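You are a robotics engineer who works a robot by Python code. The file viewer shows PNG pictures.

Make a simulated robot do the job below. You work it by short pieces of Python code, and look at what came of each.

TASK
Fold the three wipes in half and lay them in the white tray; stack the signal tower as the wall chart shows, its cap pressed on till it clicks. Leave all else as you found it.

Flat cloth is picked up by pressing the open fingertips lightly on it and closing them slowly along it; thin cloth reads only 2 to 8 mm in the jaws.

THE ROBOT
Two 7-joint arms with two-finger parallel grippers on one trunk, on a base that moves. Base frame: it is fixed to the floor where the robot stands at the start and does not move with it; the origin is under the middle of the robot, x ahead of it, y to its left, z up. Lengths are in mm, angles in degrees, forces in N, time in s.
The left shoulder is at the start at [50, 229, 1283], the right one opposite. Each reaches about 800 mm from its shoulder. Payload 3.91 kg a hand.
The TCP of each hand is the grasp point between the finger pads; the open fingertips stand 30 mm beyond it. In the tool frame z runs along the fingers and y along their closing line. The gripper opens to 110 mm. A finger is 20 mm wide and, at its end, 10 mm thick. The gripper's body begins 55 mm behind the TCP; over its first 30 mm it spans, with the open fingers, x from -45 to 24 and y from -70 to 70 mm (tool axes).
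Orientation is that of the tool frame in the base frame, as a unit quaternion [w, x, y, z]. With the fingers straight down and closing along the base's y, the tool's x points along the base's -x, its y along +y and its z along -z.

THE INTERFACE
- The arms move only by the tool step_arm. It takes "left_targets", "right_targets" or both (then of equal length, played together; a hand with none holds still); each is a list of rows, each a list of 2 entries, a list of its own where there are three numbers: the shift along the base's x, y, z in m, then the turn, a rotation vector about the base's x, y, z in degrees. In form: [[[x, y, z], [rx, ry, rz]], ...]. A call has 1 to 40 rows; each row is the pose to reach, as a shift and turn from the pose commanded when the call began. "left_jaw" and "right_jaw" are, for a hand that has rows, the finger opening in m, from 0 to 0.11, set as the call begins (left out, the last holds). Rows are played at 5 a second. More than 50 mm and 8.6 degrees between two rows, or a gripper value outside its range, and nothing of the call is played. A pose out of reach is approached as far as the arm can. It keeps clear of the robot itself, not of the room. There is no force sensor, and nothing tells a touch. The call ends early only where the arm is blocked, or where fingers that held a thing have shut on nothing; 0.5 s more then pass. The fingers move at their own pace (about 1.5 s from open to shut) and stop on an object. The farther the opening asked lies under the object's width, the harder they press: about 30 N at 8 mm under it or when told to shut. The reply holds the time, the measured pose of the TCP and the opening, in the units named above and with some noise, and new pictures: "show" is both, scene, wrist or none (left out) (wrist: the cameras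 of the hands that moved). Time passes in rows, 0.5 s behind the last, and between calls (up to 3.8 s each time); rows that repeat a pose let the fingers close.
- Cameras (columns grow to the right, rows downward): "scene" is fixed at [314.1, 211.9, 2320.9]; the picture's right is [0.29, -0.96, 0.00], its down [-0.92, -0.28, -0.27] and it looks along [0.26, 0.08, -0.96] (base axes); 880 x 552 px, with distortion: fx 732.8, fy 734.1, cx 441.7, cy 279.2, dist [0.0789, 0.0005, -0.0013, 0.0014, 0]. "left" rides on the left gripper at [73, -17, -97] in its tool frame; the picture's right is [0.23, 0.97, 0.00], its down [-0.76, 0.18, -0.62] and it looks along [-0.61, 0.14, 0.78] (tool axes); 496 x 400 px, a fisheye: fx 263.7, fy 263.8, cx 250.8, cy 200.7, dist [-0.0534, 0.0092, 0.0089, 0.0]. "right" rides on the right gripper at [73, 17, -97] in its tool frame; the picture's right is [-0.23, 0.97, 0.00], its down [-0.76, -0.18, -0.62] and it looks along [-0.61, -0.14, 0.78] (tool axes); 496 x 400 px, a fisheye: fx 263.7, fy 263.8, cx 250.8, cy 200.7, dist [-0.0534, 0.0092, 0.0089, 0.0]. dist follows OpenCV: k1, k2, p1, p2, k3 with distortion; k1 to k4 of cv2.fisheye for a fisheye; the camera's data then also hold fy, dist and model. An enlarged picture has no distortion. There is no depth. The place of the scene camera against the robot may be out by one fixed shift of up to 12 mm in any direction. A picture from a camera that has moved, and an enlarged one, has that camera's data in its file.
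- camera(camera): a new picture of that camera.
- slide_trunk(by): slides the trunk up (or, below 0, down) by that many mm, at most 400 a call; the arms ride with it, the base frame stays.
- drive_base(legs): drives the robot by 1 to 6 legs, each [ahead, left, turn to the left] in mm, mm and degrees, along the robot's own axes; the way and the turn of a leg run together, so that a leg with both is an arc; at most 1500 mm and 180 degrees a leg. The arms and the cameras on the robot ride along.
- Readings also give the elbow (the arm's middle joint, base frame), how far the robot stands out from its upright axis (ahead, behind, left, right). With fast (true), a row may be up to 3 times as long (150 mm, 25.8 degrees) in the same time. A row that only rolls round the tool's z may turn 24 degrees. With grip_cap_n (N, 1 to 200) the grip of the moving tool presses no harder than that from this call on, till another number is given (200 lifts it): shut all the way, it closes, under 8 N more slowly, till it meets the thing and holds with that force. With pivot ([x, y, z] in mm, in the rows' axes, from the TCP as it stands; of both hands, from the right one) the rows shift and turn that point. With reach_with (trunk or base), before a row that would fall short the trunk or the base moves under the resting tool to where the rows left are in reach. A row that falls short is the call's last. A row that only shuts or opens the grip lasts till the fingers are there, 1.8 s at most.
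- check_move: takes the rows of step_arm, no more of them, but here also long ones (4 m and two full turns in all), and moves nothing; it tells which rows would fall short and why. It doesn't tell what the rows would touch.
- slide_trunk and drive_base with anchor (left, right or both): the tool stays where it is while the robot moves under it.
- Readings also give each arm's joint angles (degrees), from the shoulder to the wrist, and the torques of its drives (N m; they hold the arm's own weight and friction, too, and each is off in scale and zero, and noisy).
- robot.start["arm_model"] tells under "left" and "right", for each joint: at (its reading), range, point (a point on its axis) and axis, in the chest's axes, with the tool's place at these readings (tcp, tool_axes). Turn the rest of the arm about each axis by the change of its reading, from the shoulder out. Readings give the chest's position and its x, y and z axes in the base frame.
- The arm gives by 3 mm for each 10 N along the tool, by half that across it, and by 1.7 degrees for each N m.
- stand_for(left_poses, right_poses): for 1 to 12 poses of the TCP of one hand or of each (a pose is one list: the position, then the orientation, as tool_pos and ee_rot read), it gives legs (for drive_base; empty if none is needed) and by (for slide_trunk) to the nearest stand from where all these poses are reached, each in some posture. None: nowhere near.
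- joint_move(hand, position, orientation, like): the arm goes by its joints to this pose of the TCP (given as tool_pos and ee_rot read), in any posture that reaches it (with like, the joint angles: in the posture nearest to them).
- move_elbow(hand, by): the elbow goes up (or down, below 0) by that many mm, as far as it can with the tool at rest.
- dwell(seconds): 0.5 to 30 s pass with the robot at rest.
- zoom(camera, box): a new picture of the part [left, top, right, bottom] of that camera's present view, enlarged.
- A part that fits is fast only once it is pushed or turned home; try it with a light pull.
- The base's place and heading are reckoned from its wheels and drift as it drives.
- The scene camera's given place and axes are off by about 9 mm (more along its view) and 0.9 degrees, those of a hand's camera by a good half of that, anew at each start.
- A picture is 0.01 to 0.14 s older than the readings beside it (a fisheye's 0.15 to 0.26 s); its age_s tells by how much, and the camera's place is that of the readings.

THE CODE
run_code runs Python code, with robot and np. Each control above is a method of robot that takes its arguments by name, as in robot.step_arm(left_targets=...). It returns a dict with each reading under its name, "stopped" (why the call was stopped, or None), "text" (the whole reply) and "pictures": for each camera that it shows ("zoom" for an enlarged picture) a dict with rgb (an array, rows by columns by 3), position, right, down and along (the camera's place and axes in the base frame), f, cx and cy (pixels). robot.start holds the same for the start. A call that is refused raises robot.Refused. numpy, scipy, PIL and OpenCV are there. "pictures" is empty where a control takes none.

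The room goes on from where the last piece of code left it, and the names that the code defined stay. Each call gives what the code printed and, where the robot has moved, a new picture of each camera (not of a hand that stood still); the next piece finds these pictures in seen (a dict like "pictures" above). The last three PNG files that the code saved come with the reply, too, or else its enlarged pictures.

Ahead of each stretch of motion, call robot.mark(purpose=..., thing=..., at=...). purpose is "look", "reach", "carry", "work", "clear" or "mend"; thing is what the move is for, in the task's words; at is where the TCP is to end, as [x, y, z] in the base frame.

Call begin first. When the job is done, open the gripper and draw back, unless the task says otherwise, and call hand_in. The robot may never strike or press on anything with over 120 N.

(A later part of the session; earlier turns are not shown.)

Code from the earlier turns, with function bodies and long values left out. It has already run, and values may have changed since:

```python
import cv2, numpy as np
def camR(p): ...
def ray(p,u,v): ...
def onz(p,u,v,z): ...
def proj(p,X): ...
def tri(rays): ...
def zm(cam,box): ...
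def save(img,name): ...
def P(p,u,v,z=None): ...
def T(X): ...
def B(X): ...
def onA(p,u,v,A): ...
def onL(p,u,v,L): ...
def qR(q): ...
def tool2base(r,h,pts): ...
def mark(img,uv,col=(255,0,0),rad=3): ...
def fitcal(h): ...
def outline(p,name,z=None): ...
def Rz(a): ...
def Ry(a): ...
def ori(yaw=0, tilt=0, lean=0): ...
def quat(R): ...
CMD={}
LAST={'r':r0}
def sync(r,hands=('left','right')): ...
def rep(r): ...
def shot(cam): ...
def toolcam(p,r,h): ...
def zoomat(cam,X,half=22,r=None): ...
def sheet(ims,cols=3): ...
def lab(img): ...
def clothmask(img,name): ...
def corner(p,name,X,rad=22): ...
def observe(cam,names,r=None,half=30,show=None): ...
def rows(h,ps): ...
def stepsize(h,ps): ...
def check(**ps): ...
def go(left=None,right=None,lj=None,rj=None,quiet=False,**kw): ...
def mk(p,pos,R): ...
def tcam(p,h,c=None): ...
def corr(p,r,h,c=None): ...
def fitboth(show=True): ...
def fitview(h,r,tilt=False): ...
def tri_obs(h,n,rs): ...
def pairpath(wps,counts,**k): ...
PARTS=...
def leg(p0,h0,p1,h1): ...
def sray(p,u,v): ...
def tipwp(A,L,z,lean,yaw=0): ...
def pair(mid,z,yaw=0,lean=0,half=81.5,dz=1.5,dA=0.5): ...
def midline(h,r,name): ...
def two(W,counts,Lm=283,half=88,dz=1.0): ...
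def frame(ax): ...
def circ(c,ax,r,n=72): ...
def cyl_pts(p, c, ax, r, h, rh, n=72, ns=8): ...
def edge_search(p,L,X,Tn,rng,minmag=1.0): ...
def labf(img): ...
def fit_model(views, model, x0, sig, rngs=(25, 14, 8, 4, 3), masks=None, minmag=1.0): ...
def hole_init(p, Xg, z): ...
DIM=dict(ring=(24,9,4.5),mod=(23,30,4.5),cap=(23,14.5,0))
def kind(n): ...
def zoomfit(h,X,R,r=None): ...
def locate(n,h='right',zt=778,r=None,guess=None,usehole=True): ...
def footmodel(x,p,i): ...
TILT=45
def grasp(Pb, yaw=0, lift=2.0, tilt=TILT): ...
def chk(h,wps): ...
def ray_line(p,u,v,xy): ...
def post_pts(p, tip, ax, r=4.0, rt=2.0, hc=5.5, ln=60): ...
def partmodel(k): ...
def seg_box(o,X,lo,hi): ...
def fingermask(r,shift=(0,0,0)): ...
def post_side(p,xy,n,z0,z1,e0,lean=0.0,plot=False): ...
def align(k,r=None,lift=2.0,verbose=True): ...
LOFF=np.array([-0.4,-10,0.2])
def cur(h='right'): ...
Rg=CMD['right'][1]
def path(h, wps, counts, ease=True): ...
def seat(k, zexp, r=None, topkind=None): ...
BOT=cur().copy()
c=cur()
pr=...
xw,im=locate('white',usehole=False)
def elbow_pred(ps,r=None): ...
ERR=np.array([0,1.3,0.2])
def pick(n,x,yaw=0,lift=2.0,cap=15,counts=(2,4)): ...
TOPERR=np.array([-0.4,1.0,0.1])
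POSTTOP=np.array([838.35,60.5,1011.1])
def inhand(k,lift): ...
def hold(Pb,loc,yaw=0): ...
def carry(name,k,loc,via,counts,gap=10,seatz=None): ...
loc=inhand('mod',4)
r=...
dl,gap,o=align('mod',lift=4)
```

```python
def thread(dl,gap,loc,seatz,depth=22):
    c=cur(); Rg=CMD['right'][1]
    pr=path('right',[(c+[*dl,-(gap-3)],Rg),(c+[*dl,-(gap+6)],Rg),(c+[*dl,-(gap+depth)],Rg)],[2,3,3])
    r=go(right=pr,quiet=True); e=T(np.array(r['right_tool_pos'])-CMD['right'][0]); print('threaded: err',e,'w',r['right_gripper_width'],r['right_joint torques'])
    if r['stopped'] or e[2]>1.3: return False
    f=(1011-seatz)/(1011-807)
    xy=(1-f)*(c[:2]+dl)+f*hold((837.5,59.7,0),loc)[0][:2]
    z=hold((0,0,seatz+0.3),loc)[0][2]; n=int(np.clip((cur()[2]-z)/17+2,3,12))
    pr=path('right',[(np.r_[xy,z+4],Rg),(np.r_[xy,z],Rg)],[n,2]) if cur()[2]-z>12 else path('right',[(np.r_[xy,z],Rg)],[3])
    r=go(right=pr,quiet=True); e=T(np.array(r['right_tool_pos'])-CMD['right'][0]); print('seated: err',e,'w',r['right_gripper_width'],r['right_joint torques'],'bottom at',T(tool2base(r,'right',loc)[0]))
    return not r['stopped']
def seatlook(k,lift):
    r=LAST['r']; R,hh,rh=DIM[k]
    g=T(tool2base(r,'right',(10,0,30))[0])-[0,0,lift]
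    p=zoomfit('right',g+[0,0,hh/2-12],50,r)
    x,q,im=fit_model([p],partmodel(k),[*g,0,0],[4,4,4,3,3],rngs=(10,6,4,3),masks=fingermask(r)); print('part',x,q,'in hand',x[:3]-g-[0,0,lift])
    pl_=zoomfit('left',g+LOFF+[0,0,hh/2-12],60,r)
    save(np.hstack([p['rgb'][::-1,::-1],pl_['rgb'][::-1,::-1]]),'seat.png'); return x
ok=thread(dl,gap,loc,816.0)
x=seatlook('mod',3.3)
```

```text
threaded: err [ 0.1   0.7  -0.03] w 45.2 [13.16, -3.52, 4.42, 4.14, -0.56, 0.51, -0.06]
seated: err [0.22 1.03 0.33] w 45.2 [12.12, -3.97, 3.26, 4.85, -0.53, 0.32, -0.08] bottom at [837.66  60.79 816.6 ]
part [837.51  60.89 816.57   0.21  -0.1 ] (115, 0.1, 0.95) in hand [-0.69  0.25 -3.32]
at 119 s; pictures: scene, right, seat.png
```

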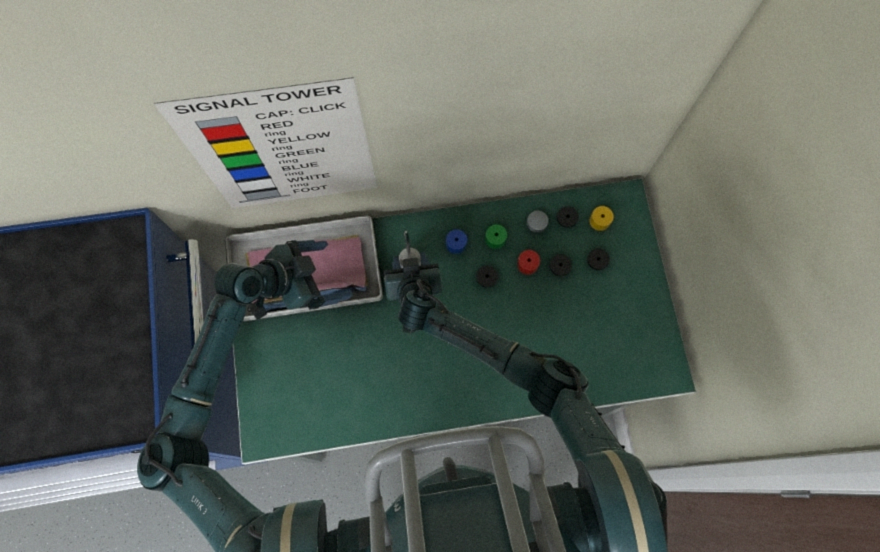

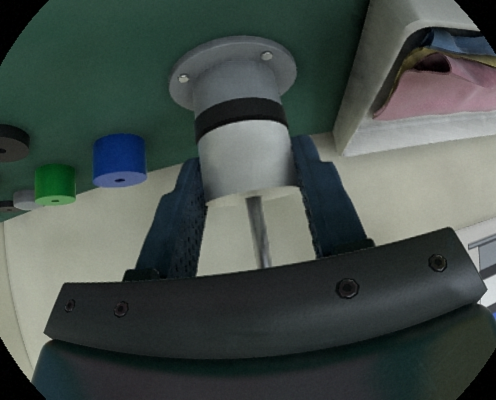

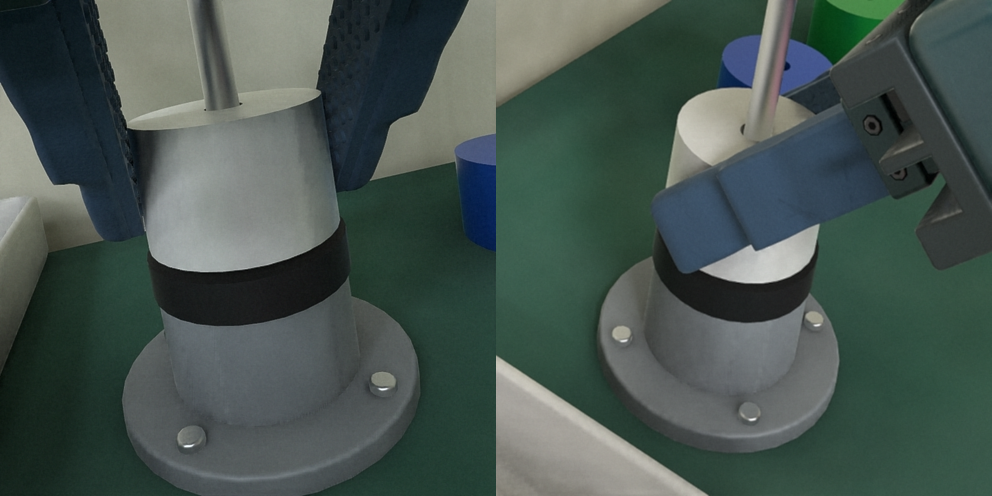

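```python
def release(name,dz=-1.0,w=64):
    c=cur(); robot.mark(purpose='clear',thing=name,at=B(c+[-45,0,15]).round().tolist())
    r=go(right=[(B(c+[0,0,dz]),CMD['right'][1])],rj=w,quiet=True); print('open',r['right_gripper_width'],r['time_s'])
def goto(n,name,yaw,via,counts,up=24,back=10,zt=778,w=None,rise=15):
    robot.mark(purpose='reach',thing=name,at=B(grasp((*PARTS[n],zt),yaw)[0]).round().tolist())
    c=cur(); Rg=CMD['right'][1]; hv=np.array([*PARTS[n],zt+up])-Rz(yaw)@[back,0,0]-ERR
    pr=path('right',[(c+[-45,-2,rise],Rg)]+[grasp(v[:3],v[3]) for v in via]+[grasp(hv,yaw)],counts); print(stepsize('right',pr)); elbow_pred(pr)
    for p,R in pr:   # the fingertips must be clear of the tower before they move sideways
        t=T(p+R@[-10,0,30]); assert abs(t[1]-60)<7 or t[0]<837.5-26 or t[1]<60-24-47,t
    r=go(right=pr,rj=w)
    x,im=locate(n,usehole=False,zt=zt); save(im[::-1,::-1],'fit.png'); return x
release('white module')
x=goto('r2','ring',0,[(778,-20,830,0)],[3,3,5],rise=8)
```

```text
open 64.3 120.0
(np.float64(33.0), np.float64(0.0))
swivel -43.0 elbow min L -296.0 last [ 409. -296. 1017.]
t 122.7 stopped None base [197.8, 141.6, 26.2] chest [ 243.   42. 1284.] out [610.0, 300.0, 500.0, 440.0]
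  left [ 785.9  212.8 1009.4] err [-0.1  0.8 -0.6] [ 0.2  0.  -0.1] w 99.6 elbow [ 473.  467. 1127.] q [46.0, 42.0, -48.0, 84.0, 91.0, -64.0, -50.0] tq [12.65, 2.41, 4.66, 2.27, 0.31, 0.44, -0.03]
  right [ 768.5 -102.5  832.2] err [0.4 0.5 0.1] [0.1 0.3 0.2] w 64.3 elbow [ 439. -318. 1042.] q [29.0, 29.0, -62.0, 86.0, -2.0, -54.0, 68.0] tq [9.52, 1.15, 4.56, 4.22, -0.52, 0.35, 0.01]
right r2 A,L,table z [ 791.29 -101.62  776.91] (140, 0.14, 0.97)
at 123 s; pictures: scene, right, fit.png
```

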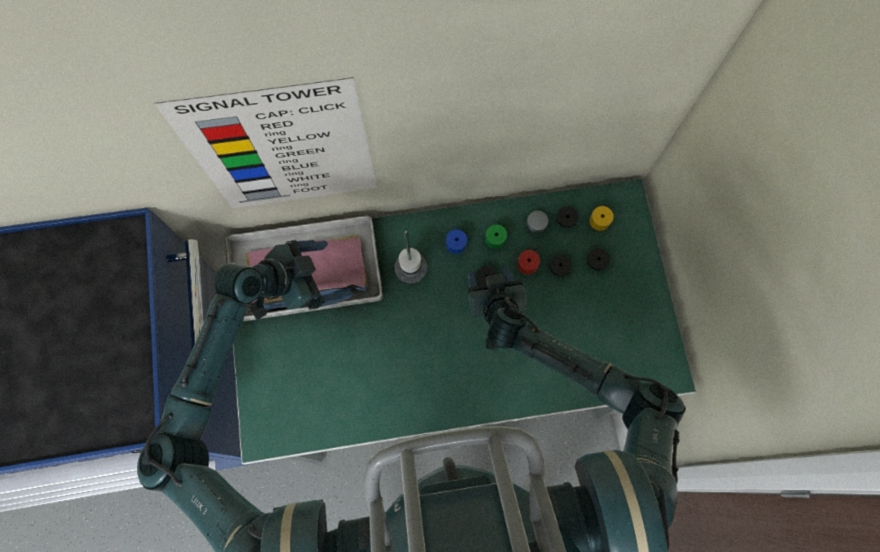

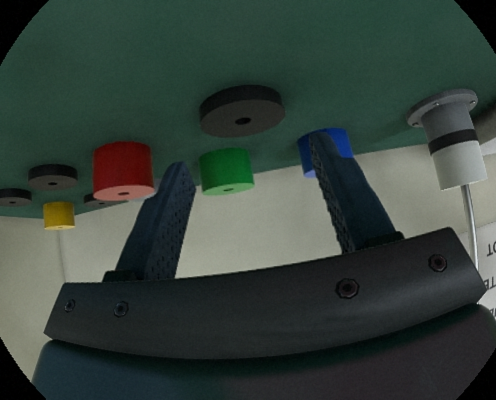

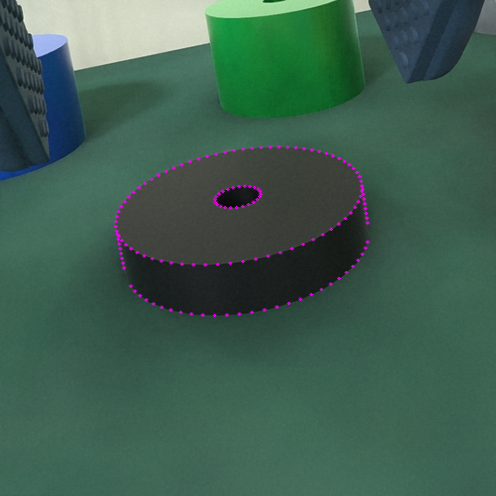

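```python
ERR=np.array([0.2,0.8,0.1]); TOPERR=np.array([0,1.1,0.2]); POSTTOP=np.array([838.0,60.2,1011.3])
x1=pick('r2',x+[0,0,0.4],0,2.0,counts=(2,3))
if x1 is not None:
    loc=inhand('ring',2)
    r=carry('ring','ring',loc,[(792,-101,805),(808,-75,925),(828,-10,1022)],[2,4,4,5],seatz=845.5)
    dl,gap,o=align('ring')
```

```text
swivel -57.0 elbow min L -315.0 last [ 442. -304. 1038.]
t 123.9 stopped None base [197.8, 141.6, 26.2] chest [ 243.   42. 1284.] out [610.0, 300.0, 500.0, 420.0]
  left [ 785.9  212.6 1009.3] err [-0.1  0.6 -0.7] [ 0.2  0.  -0.1] w 99.6 elbow [ 473.  467. 1126.] q [46.0, 42.0, -48.0, 84.0, 91.0, -64.0, -50.0] tq [13.04, 3.21, 4.64, 2.88, 0.34, 0.38, -0.04]
  right [ 777.  -101.1  807.7] err [0.  1.4 0.2] [0.2 0.3 0.1] w 64.3 elbow [ 441. -304. 1036.] q [28.0, 26.0, -62.0, 79.0, -4.0, -50.0, 68.0] tq [10.18, 1.08, 4.46, 4.15, -0.51, 0.31, -0.02]
right r2 A,L,table z [ 791.17 -101.08  774.96] (141, 0.2, 0.96)
corner against part [-0.22  0.15  4.37]
not closed
at 124 s; pictures: scene, right, fit.png
```

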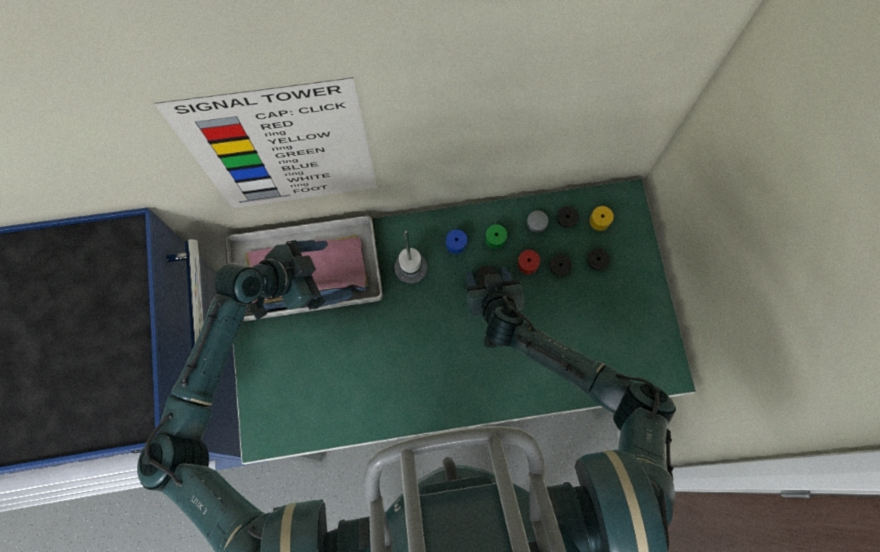

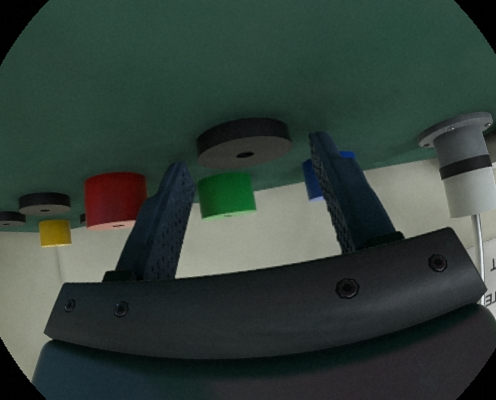

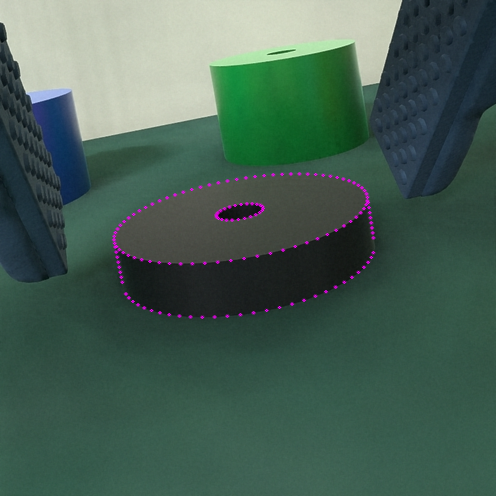

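```python
r=go(right=[CMD['right']],rj=0,grip_cap_n=15,quiet=True); print(r['right_gripper_width'])
loc=inhand('ring',2)
lift=-(T(tool2base(r,'right',loc)[0])-T(tool2base(r,'right',(10,0,30))[0]))[2]
if 46<r['right_gripper_width']<48.5 and lift<3.8:
    r=carry('ring','ring',loc,[(792,-101,805),(808,-75,925),(828,-10,1022)],[2,4,4,5],seatz=845.5)
    dl,gap,o=align('ring')
```

```text
46.4
in hand [-0.24  0.16 -1.51] tilt [ 0.12 -0.07] (118, 0.1, 0.97)
(np.float64(36.4), np.float64(0.0))
swivel -56.0 elbow min L -320.0 last [ 562. -207. 1128.]
t 128.5 stopped None base [197.8, 141.6, 26.2] chest [ 243.   42. 1284.] out [610.0, 300.0, 500.0, 310.0]
  left [ 786.   212.7 1009.2] err [ 0.   0.7 -0.8] [ 0.2  0.  -0.1] w 99.6 elbow [ 473.  468. 1127.] q [46.0, 42.0, -48.0, 84.0, 91.0, -64.0, -50.0] tq [12.98, 2.62, 4.59, 2.73, 0.31, 0.35, -0.02]
  right [ 824.5   59.8 1051.1] err [0.4 0.8 0.2] [0.  0.1 0.1] w 46.4 elbow [ 552. -195. 1110.] q [54.0, 5.0, -61.0, 85.0, 10.0, -85.0, 60.0] tq [12.64, -2.94, 4.94, 3.83, -0.55, 0.4, -0.05]
right part [ 838.71   59.84 1021.14   -0.1     0.04] (115, 0.08, 0.99) post side 1.29 r 4.05 lean -0.0000 q 4.7
left part [ 838.29   48.47 1022.12   -0.35   -0.27] (55, 0.06, 1.0) post side 0.34 r 4.00 lean -0.0025 q 6.5
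post minus part [-0.14  1.32] gap 11.4 in hand [ 0.1   0.02 -1.64] tilt R [-0.1   0.04] L [-0.35 -0.27] post in right frame [838.57  61.17] 1009.7
at 128 s; pictures: scene, right, align.png
```

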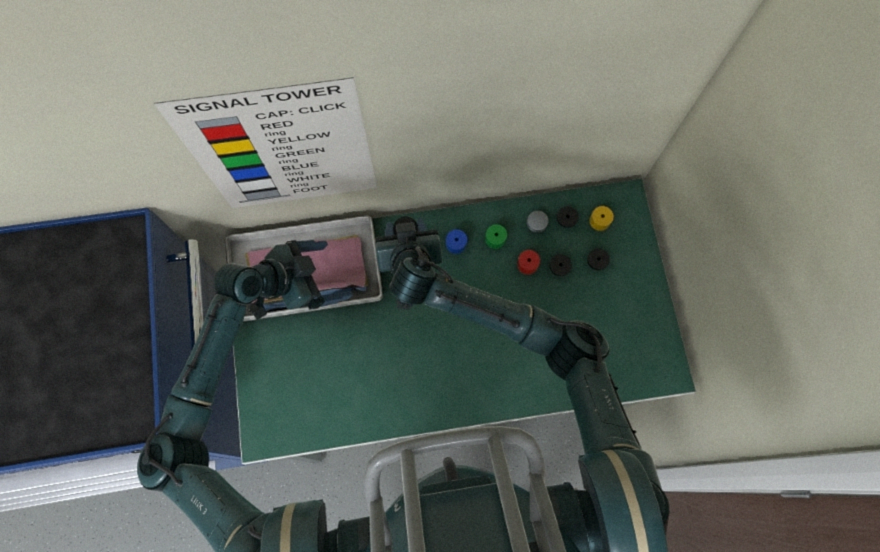

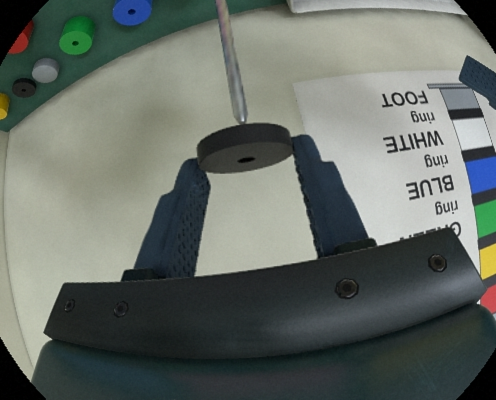

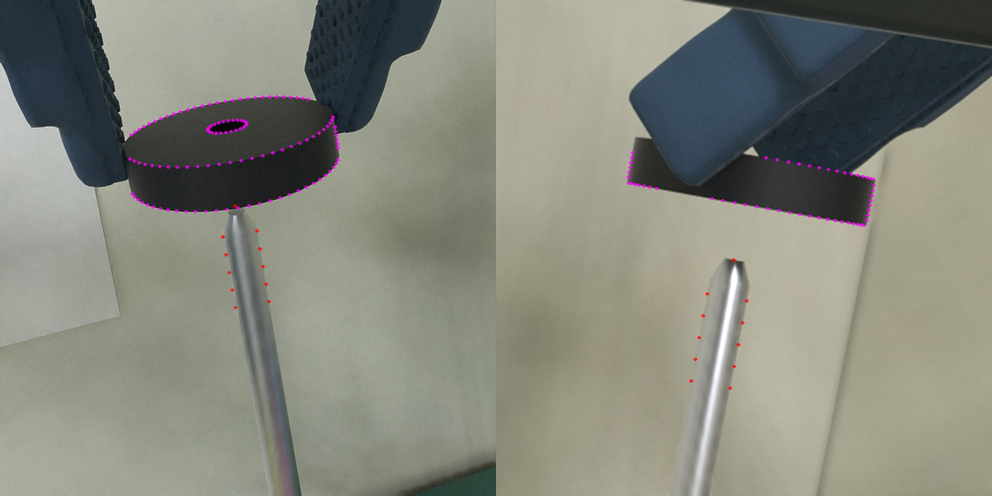

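```python
ok=thread(np.array([-0.3,0.6]),gap,loc,844.4)
x=seatlook('ring',1.6)
if ok:
    release('ring',-0.3)
    x=goto('blue','blue module',0,[(795,-30,848,0)],[3,3,6],up=36,back=18,rise=8)
```

```text
threaded: err [0.37 0.86 0.  ] w 46.4 [12.72, -2.92, 4.79, 5.05, -0.35, 0.61, -0.06]
seated: err [0.43 1.35 1.01] w 46.2 [11.03, -3.77, 3.47, 3.89, -0.39, 0.36, 0.0] bottom at [837.91  61.15 845.68]
part [837.87  61.08 845.65   0.09  -0.06] (112, 0.22, 0.82) in hand [-0.28  0.09 -1.54]
open 64.3 133.7
(np.float64(40.6), np.float64(0.0))
swivel -47.0 elbow min L -268.0 last [ 487. -236. 1046.]
t 136.5 stopped None base [197.8, 141.6, 26.2] chest [ 243.   42. 1284.] out [630.0, 300.0, 500.0, 370.0]
  left [ 786.   212.7 1009.3] err [ 0.   0.7 -0.7] [ 0.2  0.  -0.1] w 99.6 elbow [ 473.  467. 1126.] q [46.0, 42.0, -48.0, 84.0, 91.0, -64.0, -50.0] tq [12.95, 2.77, 4.64, 2.6, 0.34, 0.36, -0.05]
  right [845.6 -45.8 844.5] err [0.2 1.2 0.3] [0.1 0.1 0.2] w 64.3 elbow [ 501. -246. 1059.] q [41.0, 15.0, -66.0, 66.0, 3.0, -51.0, 65.0] tq [12.05, -0.11, 4.18, 4.36, -0.48, 0.29, -0.04]
right blue A,L,table z [878.2  -46.39 777.3 ] (142, 0.09, 1.0)
at 137 s; pictures: scene, right, seat.png, fit.png
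```

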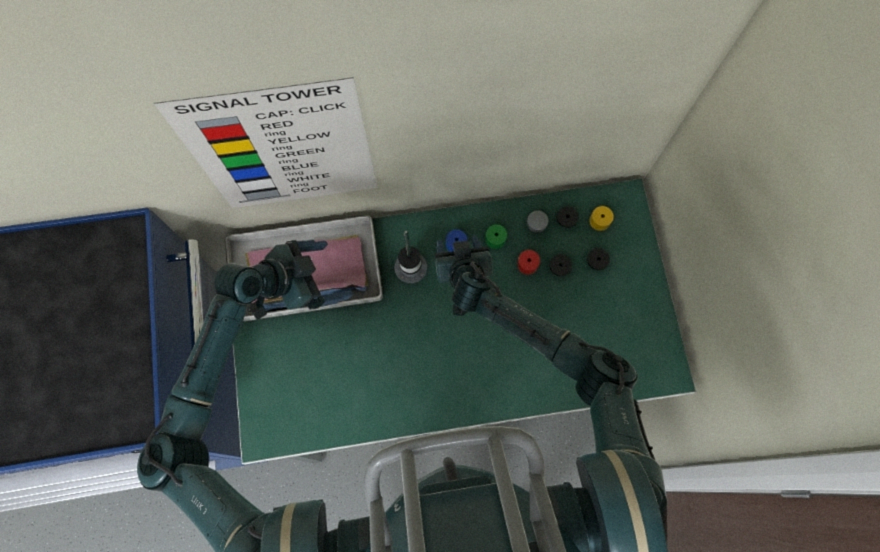

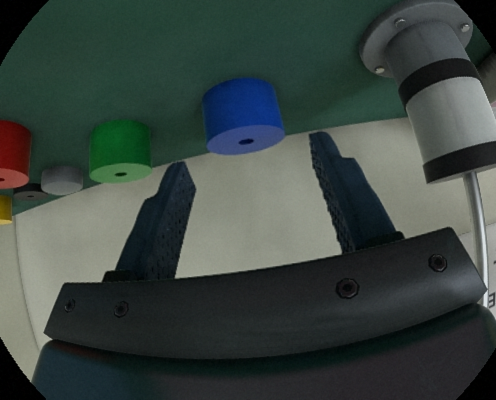

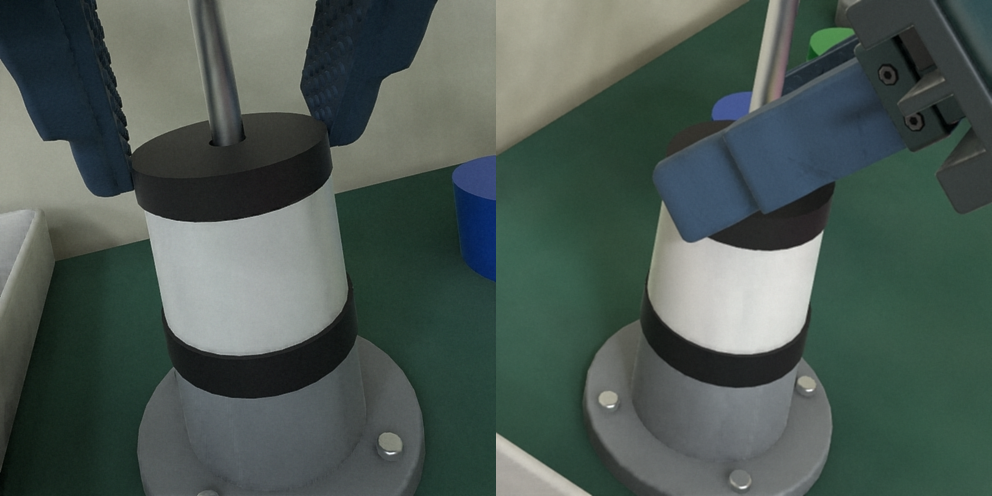

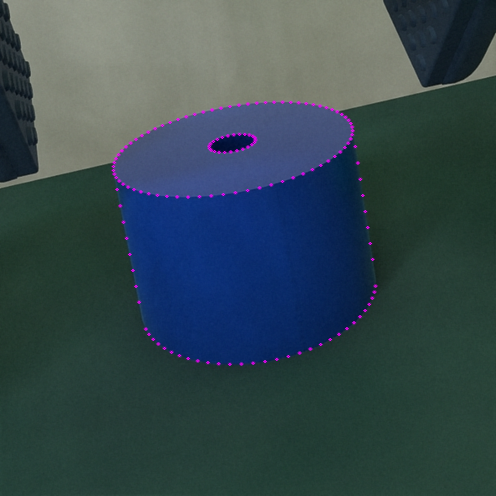

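```python
def pick(n,x,yaw=0,lift=2.0,cap=15,counts=(2,4)):
    g=grasp(np.array(x)-ERR,yaw,lift)
    pr=path('right',[(g[0]+Rz(yaw)@[-2,0,14],g[1]),g],list(counts)); elbow_pred(pr)
    r=go(right=pr,quiet=True)
    x1,i1=locate(n,guess=x[:2],zt=x[2],usehole=False)
    rel=Rz(-yaw)@(T(tool2base(r,'right',(10,0,30))[0])-x1); print('corner against part',rel,'err',T(np.array(r['right_tool_pos'])-CMD['right'][0]),'elbow',T(r['right_elbow']).round())
    if not r['stopped'] and abs(rel[0])<2.5 and abs(rel[1])<3.5 and 0.2<rel[2]<lift+3:
        r=go(right=pr[-1:],rj=0,grip_cap_n=cap,quiet=True); print('width',r['right_gripper_width'])
        if 44<r['right_gripper_width']<48.5: return x1
    save(i1[::-1,::-1],'fit.png'); print('not held'); return None
def carry(name,k,loc,via,counts,gap=9,seatz=None):
    top=POSTTOP-TOPERR+[0,0,gap]
    robot.mark(purpose='carry',thing=name,at=B(hold((837.4,60,seatz),loc)[0]).round().tolist())
    wps=[hold(v[:3],loc,v[3] if len(v)>3 else 0) for v in via]+[hold(top+[0,0,1],loc)]
    pr=path('right',wps,counts); p,R=hold(top,loc); pr.append((B(p),R)); print(stepsize('right',pr)); elbow_pred(pr)
    bad=[T(p+R@loc) for p,R in pr if np.linalg.norm(T(p+R@loc)[:2]-POSTTOP[:2])<60 and T(p+R@loc)[2]<POSTTOP[2]+6]
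    assert not bad,bad
    return go(right=pr)
POSTTOP=np.array([838.2,60.2,1011.0]); TOPERR=np.array([0.2,1.0,0.2])
x1=pick('blue',x+[0,0,0.4],0,3.0)
if x1 is not None:
    loc=inhand('mod',3)
    r=carry('blue module','mod',loc,[(877,-46,806),(862,-46,925),(843,-22,1021)],[2,4,4,5],seatz=854.7)
    dl,gap,o=align('mod',lift=3)
```

```text
swivel -55.0 elbow min L -235.0 last [ 508. -213. 1060.]
right blue A,L,table z [877.12 -46.15 777.12] (141, 0.14, 0.97)
corner against part [0.95 0.22 3.66] err [0.13 1.15 0.21] elbow [ 508. -213. 1059.]
width 44.0
not held
at 140 s; pictures: scene, right, fit.png
```

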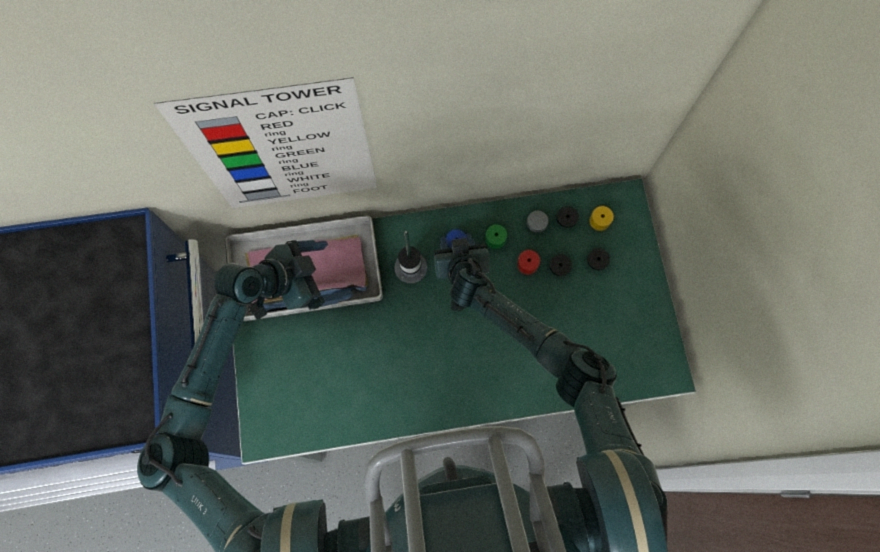

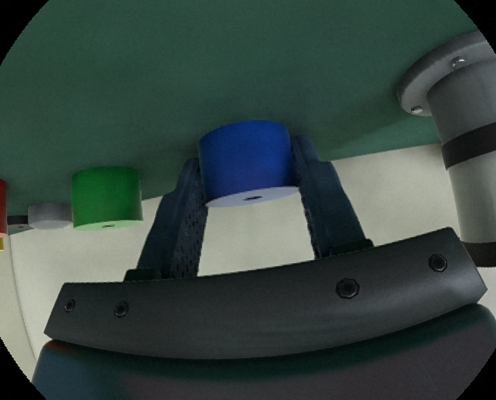

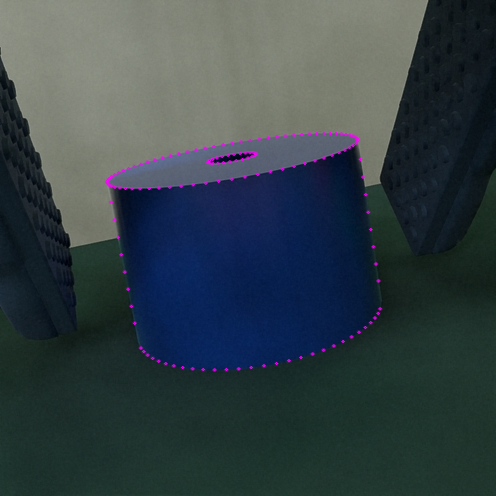

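```python
def pick(n,x,yaw=0,lift=2.0,cap=15,counts=(2,4)):
    g=grasp(np.array(x)-ERR,yaw,lift)
    pr=path('right',[(g[0]+Rz(yaw)@[-2,0,14],g[1]),g],list(counts)); elbow_pred(pr)
    r=go(right=pr,quiet=True)
    x1,i1=locate(n,guess=x[:2],zt=x[2],usehole=False)
    rel=Rz(-yaw)@(T(tool2base(r,'right',(10,0,30))[0])-x1); print('corner against part',rel,'err',T(np.array(r['right_tool_pos'])-CMD['right'][0]),'elbow',T(r['right_elbow']).round())
    if not r['stopped'] and abs(rel[0])<2.5 and abs(rel[1])<3.5 and 0.2<rel[2]<lift+3:
        r=go(right=pr[-1:],rj=0,grip_cap_n=cap,quiet=True); print('width',r['right_gripper_width'])
        if 42<r['right_gripper_width']<48.5: return x1
    save(i1[::-1,::-1],'fit.png'); print('not held'); return None
loc=inhand('mod',3)
r=carry('blue module','mod',loc,[(877,-46,806),(862,-46,925),(843,-22,1021)],[2,4,4,5],seatz=854.7)
dl,gap,o=align('mod',lift=3)
```

```text
in hand [-1.05  0.2  -2.98] tilt [ 0.05 -0.04] (110, 0.07, 1.0)
(np.float64(33.8), np.float64(0.0))
swivel -55.0 elbow min L -279.0 last [ 561. -205. 1125.]
t 142.9 stopped None base [197.8, 141.6, 26.2] chest [ 243.   42. 1284.] out [610.0, 300.0, 500.0, 320.0]
  left [ 786.   212.7 1009.1] err [ 0.   0.7 -0.9] [ 0.2  0.  -0.1] w 99.6 elbow [ 473.  467. 1126.] q [46.0, 42.0, -48.0, 84.0, 91.0, -64.0, -50.0] tq [12.81, 2.57, 4.61, 2.49, 0.34, 0.36, -0.02]
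  right [ 825.    60.2 1051.2] err [0.1 1.2 0.1] [-0.   0.1  0.2] w 44.0 elbow [ 559. -202. 1121.] q [57.0, 7.0, -64.0, 85.0, 14.0, -85.0, 63.0] tq [13.06, -2.17, 5.17, 4.15, -0.61, 0.41, 0.0]
right part [ 838.12   60.38 1019.85    0.02    0.07] (110, 0.07, 1.0) post side 1.49 r 4.05 lean -0.0000 q 4.6
left part [ 837.54   49.27 1021.58   -0.15   -0.24] (43, 0.04, 1.0) post side 0.65 r 4.00 lean -0.0025 q 5.9
post minus part [0.13 1.49] gap 10.8 in hand [-0.92  0.09 -3.03] tilt R [0.02 0.07] L [-0.15 -0.24] post in right frame [838.25  61.87] 1009.1
at 143 s; pictures: scene, right, align.png
```

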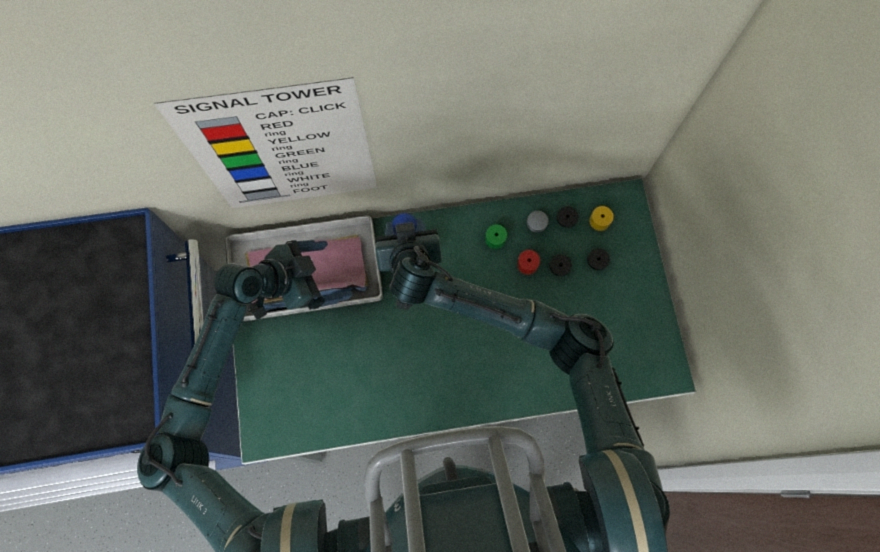

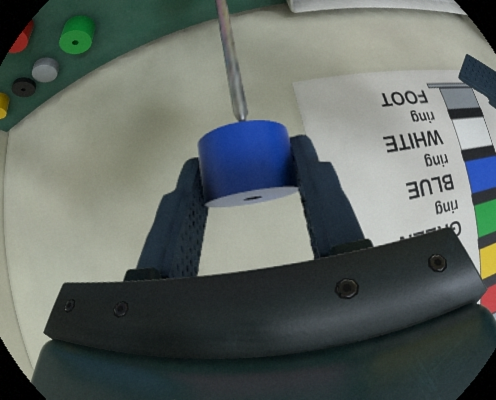

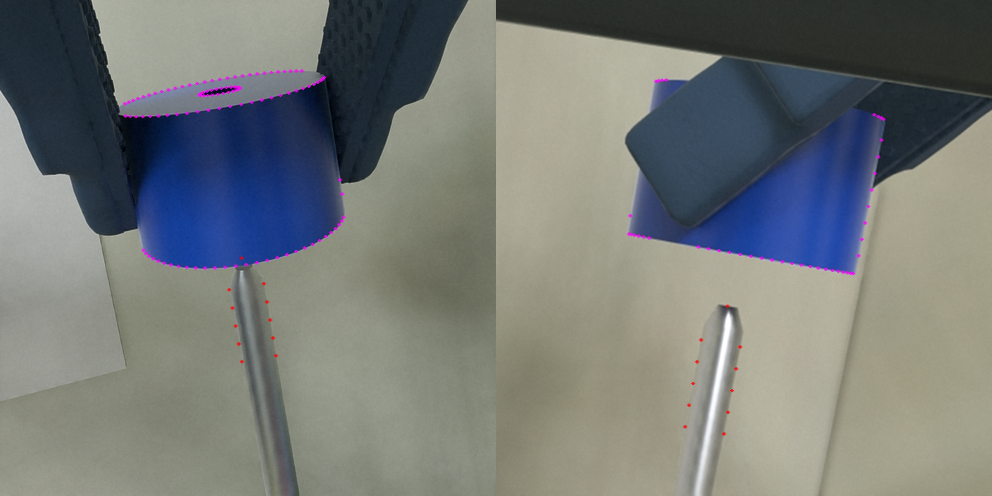

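```python
ok=thread(np.array([0.0,0.7]),10,loc,854.0)
x=seatlook('mod',3)
if ok:
    release('blue module',-0.3)
    x=goto('r3','ring',0,[(775,-60,858,0),(772,-195,840,0)],[3,4,4,5],up=26,rise=8)
```

```text
threaded: err [0.51 0.55 0.73] w 44.0 [12.86, -3.85, 5.33, 4.0, -0.55, 0.71, -0.02]
seated: err [0.35 1.18 0.13] w 44.0 [12.54, -3.73, 4.28, 4.26, -0.59, 0.27, 0.0] bottom at [837.91  61.1  854.41]
part [837.69  61.08 854.41   0.02  -0.09] (109, 0.1, 0.94) in hand [-1.27  0.18 -2.98]
open 63.9 148.1
(np.float64(38.5), np.float64(0.0))
swivel -52.0 elbow min L -362.0 last [ 357. -359. 1034.]
t 151.7 stopped None base [197.8, 141.6, 26.2] chest [ 243.   42. 1284.] out [610.0, 300.0, 500.0, 530.0]
  left [ 785.8  212.6 1009.3] err [-0.2  0.6 -0.7] [ 0.2  0.  -0.1] w 99.6 elbow [ 473.  467. 1126.] q [46.0, 42.0, -48.0, 84.0, 91.0, -64.0, -50.0] tq [13.31, 2.77, 4.44, 2.47, 0.33, 0.4, -0.03]
  right [ 768.9 -263.6  834.4] err [0.2 0.2 0.2] [ 0.2  0.4 -0.2] w 63.9 elbow [ 416. -413. 1110.] q [32.0, 51.0, -68.0, 87.0, 8.0, -36.0, 70.0] tq [9.39, 5.41, 5.2, 2.8, -0.28, 0.19, -0.07]
right r3 A,L,table z [ 792.89 -267.01  774.84] (141, 0.18, 0.95)
at 152 s; pictures: scene, right, seat.png, fit.png
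```

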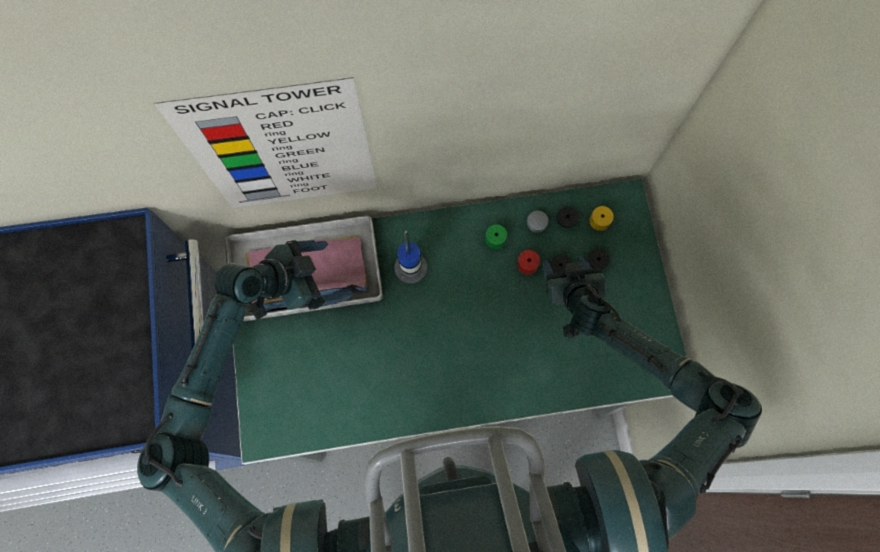

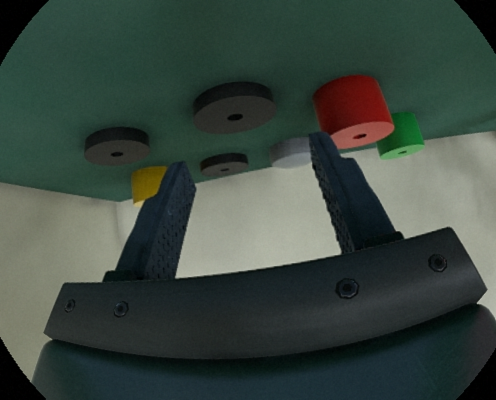

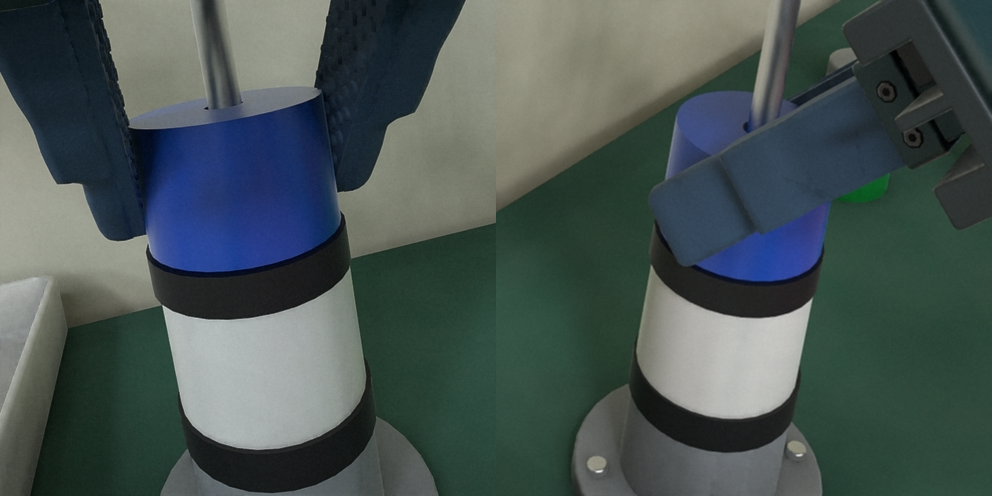

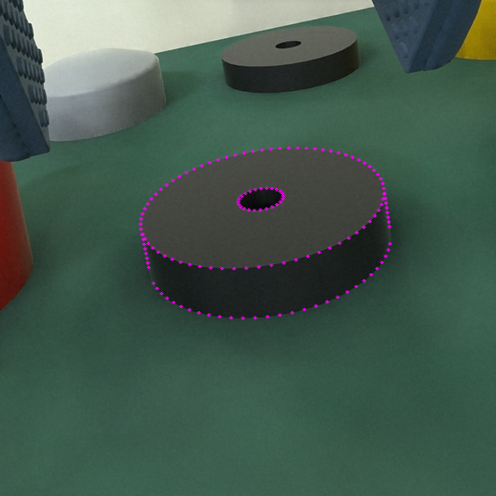

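```python
robot.mark(purpose='reach',thing='ring',at=B(grasp((793,-267,775))[0]).round().tolist())
r=robot.move_elbow(hand='right',by=-115); rep(r)
x,im=locate('r3',guess=(793,-267),zt=775,usehole=False); save(im[::-1,::-1],'fit.png')
xr,_=locate('red',usehole=False,zt=775,guess=(807,-195))
```

```text
t 153.7 stopped None base [197.8, 141.6, 26.2] chest [ 243.   42. 1284.] out [610.0, 300.0, 500.0, 410.0]
  left [ 785.9  212.6 1009.4] err [-0.1  0.6 -0.6] [ 0.2  0.  -0.1] w 99.6 elbow [ 473.  467. 1126.] q [46.0, 42.0, -48.0, 84.0, 91.0, -64.0, -50.0] tq [12.76, 2.6, 4.64, 2.48, 0.3, 0.42, -0.07]
  right [ 767.9 -263.   833.9] err [-0.7  0.8 -0.3] [ 0.1 -0.   0.1] w 63.9 elbow [ 337. -305. 1000.] q [4.0, 23.0, -11.0, 87.0, 14.0, -43.0, 14.0] tq [7.84, 3.86, 2.84, 5.47, -0.15, 0.73, 0.03]
right r3 A,L,table z [ 792.97 -266.32  776.68] (141, 0.12, 0.96)
right red A,L,table z [ 806.77 -195.95  776.86] (127, 0.1, 0.98)
at 154 s; pictures: scene, fit.png
```

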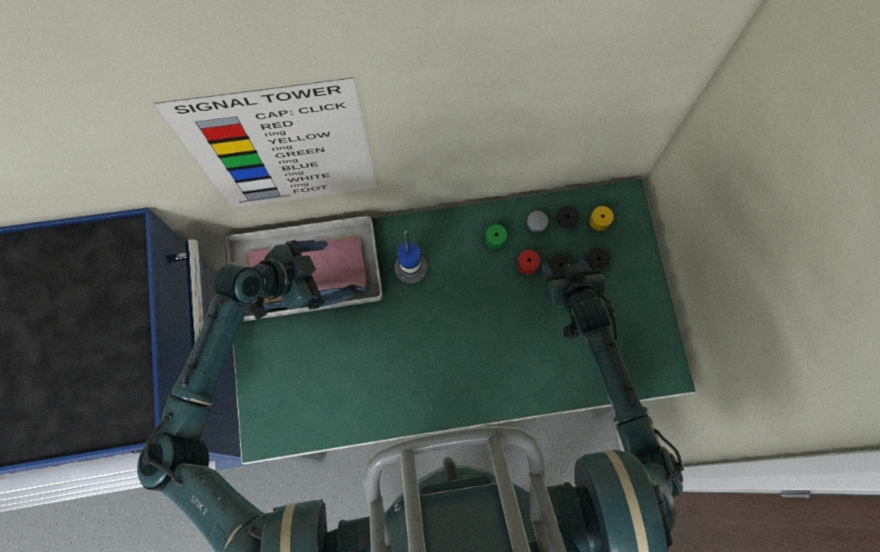

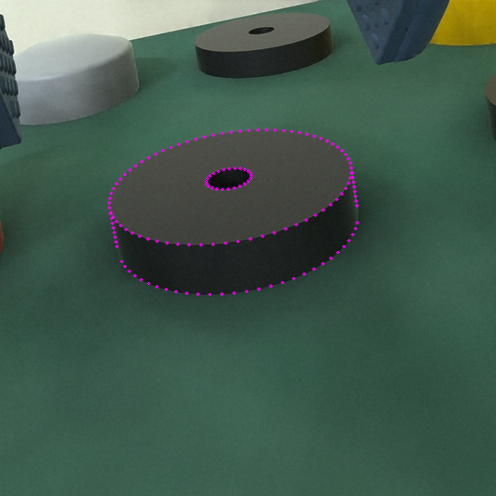

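```python
def pick(n,x,yaw=0,lift=2.0,cap=15,counts=(2,4),w=None):
    g=grasp(np.array(x)-ERR,yaw,lift)
    pr=path('right',[(g[0]+Rz(yaw)@[-2,0,14],g[1]),g],list(counts)); elbow_pred(pr)
    r=go(right=pr,quiet=True,rj=w)
    x1,i1=locate(n,guess=x[:2],zt=x[2],usehole=False)
    rel=Rz(-yaw)@(T(tool2base(r,'right',(10,0,30))[0])-x1); print('corner against part',rel,'err',T(np.array(r['right_tool_pos'])-CMD['right'][0]),'elbow',T(r['right_elbow']).round())
    if not r['stopped'] and abs(rel[0])<2.5 and abs(rel[1])<3.5 and 0.2<rel[2]<lift+3:
        r=go(right=pr[-1:],rj=0,grip_cap_n=cap,quiet=True); print('width',r['right_gripper_width'])
        if 42<r['right_gripper_width']<48.5: return x1
    save(i1[::-1,::-1],'fit.png'); print('not held'); return None
def carry(name,k,loc,via,counts,gap=9,seatz=None):
    top=POSTTOP-TOPERR+[0,0,gap]
    robot.mark(purpose='carry',thing=name,at=B(hold((837.4,60,seatz),loc)[0]).round().tolist())
    wps=[hold(v[:3],loc,v[3] if len(v)>3 else 0) for v in via]+[hold(top+[0,-1.5,5],loc),hold(top,loc)]
    pr=path('right',wps,list(counts)+[2]); print(stepsize('right',pr)); elbow_pred(pr)
    bad=[T(p+R@loc) for p,R in pr if np.linalg.norm(T(p+R@loc)[:2]-POSTTOP[:2])<60 and T(p+R@loc)[2]<POSTTOP[2]+6]
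    assert not bad,bad
    return go(right=pr)
PARTS['red']=tuple(xr[:2]); ERR=np.array([0,0.8,0])
x1=pick('r3',x,0,2.0,w=59)
if x1 is not None:
    loc=inhand('ring',2)
    r=carry('ring','ring',loc,[(793,-266,815),(806,-185,925),(828,-25,1023)],[3,4,5,4],seatz=884.5)
    dl,gap,o=align('ring')
```

```text
swivel -33.0 elbow min L -303.0 last [ 351. -298. 1001.]
right r3 A,L,table z [ 793.   -265.82  775.63] (141, 0.17, 0.94)
corner against part [-0.15 -0.08  3.49] err [-0.12  1.14  0.43] elbow [ 351. -298. 1000.]
width 46.8
in hand [-0.64  0.08 -2.39] tilt [ 0.24 -0.  ] (120, 0.1, 0.99)
(np.float64(42.7), np.float64(0.0))
swivel -32.0 elbow min L -311.0 last [ 523. -166. 1075.]
t 160.2 stopped None base [197.8, 141.6, 26.2] chest [ 243.   42. 1284.] out [610.0, 300.0, 500.0, 300.0]
  left [ 786.   212.6 1009.3] err [-0.   0.6 -0.7] [ 0.2  0.  -0.1] w 99.6 elbow [ 473.  467. 1126.] q [46.0, 42.0, -48.0, 84.0, 91.0, -64.0, -50.0] tq [13.26, 2.93, 4.79, 2.68, 0.34, 0.37, -0.03]
  right [ 824.8   60.  1050.3] err [ 0.3  0.9 -0.2] [0.2 0.2 0.1] w 46.8 elbow [ 484. -111. 1049.] q [36.0, -12.0, -33.0, 85.0, -15.0, -84.0, 34.0] tq [11.46, -4.77, 1.31, 5.9, -0.32, 0.66, -0.03]
right part [ 838.7    60.05 1019.35    0.46   -0.16] (120, 0.09, 1.0) post side -0.90 r 4.05 lean -0.0025 q 5.4
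left part [ 837.81   51.17 1021.59    0.21   -0.49] (55, 0.04, 1.0) post side -0.13 r 3.95 lean -0.0025 q 7.7
post minus part [ 0.22 -0.94] gap 10.4 in hand [-0.16 -0.04 -2.61] tilt R [ 0.46 -0.16] L [ 0.21 -0.49] post in right frame [838.92  59.1 ] 1008.9
at 160 s; pictures: scene, right, align.png
```

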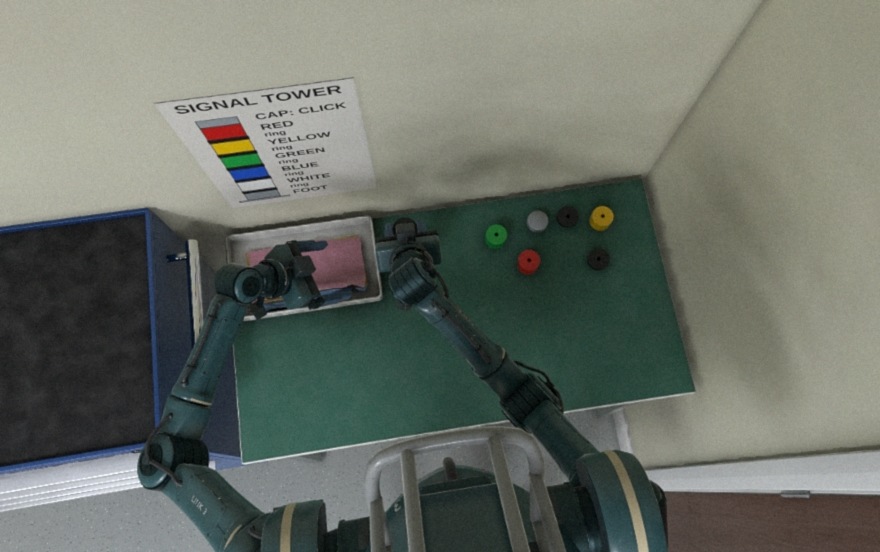

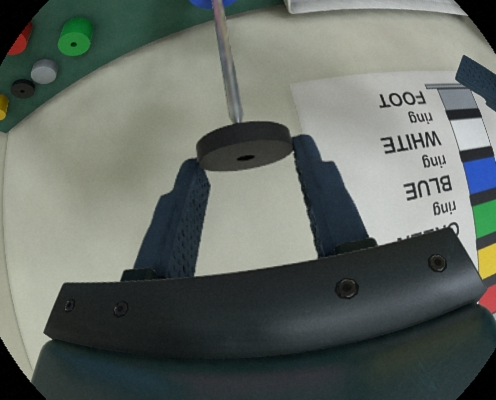

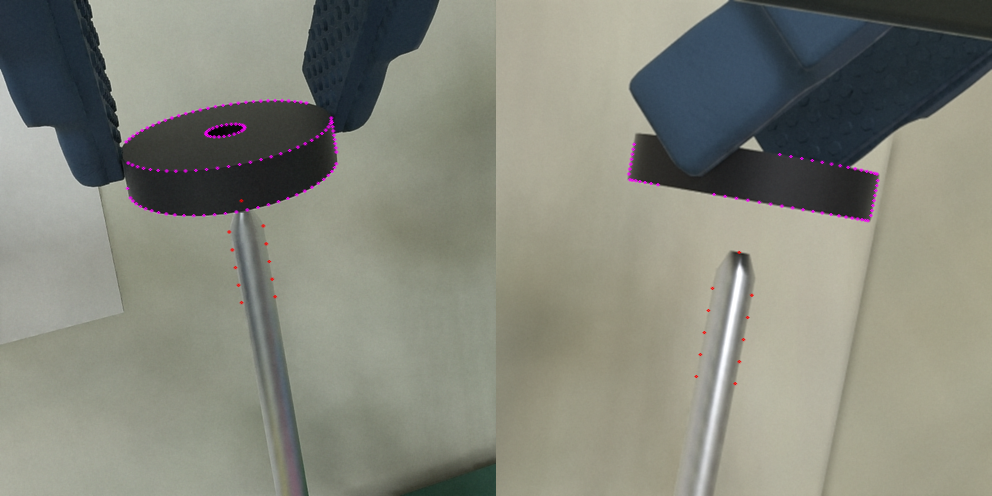

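```python
ok=thread(dl,9,loc,884.2)
x=seatlook('ring',2.4)
if ok:
    release('ring',-0.3)
    x=goto('green','green module',0,[(800,-55,872,0)],[3,4,6],up=36,back=18,zt=777,rise=6)
```

```text
threaded: err [0.31 1.26 0.12] w 46.8 [11.46, -4.66, 1.35, 5.9, -0.37, 0.62, -0.02]
seated: err [0.62 0.76 0.92] w 46.8 [10.23, -5.18, 1.0, 5.2, -0.19, 0.37, 0.02] bottom at [838.34  60.02 885.4 ]
part [838.66  59.96 885.25   0.3   -0.14] (118, 0.22, 0.92) in hand [-0.31  0.02 -2.54]
open 63.8 165.1
(np.float64(37.5), np.float64(0.0))
swivel -11.0 elbow min L -203.0 last [ 416. -203.  999.]
t 168.1 stopped None base [197.8, 141.6, 26.2] chest [ 243.   42. 1284.] out [630.0, 300.0, 500.0, 360.0]
  left [ 786.   212.7 1009.3] err [ 0.   0.7 -0.7] [ 0.2  0.  -0.1] w 99.6 elbow [ 473.  467. 1126.] q [46.0, 42.0, -48.0, 84.0, 91.0, -64.0, -50.0] tq [12.87, 2.66, 4.49, 2.52, 0.36, 0.4, -0.04]
  right [ 843.4 -135.6  843.3] err [0.5 0.2 0. ] [0.1 0.2 0.2] w 63.8 elbow [ 431. -244. 1010.] q [23.0, 13.0, -28.0, 72.0, -0.0, -47.0, 31.0] tq [10.33, 0.25, 2.57, 6.38, -0.28, 0.61, 0.02]
right green A,L,table z [ 877.04 -135.99  776.15] (142, 0.14, 1.0)
at 168 s; pictures: scene, right, seat.png, fit.png
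```

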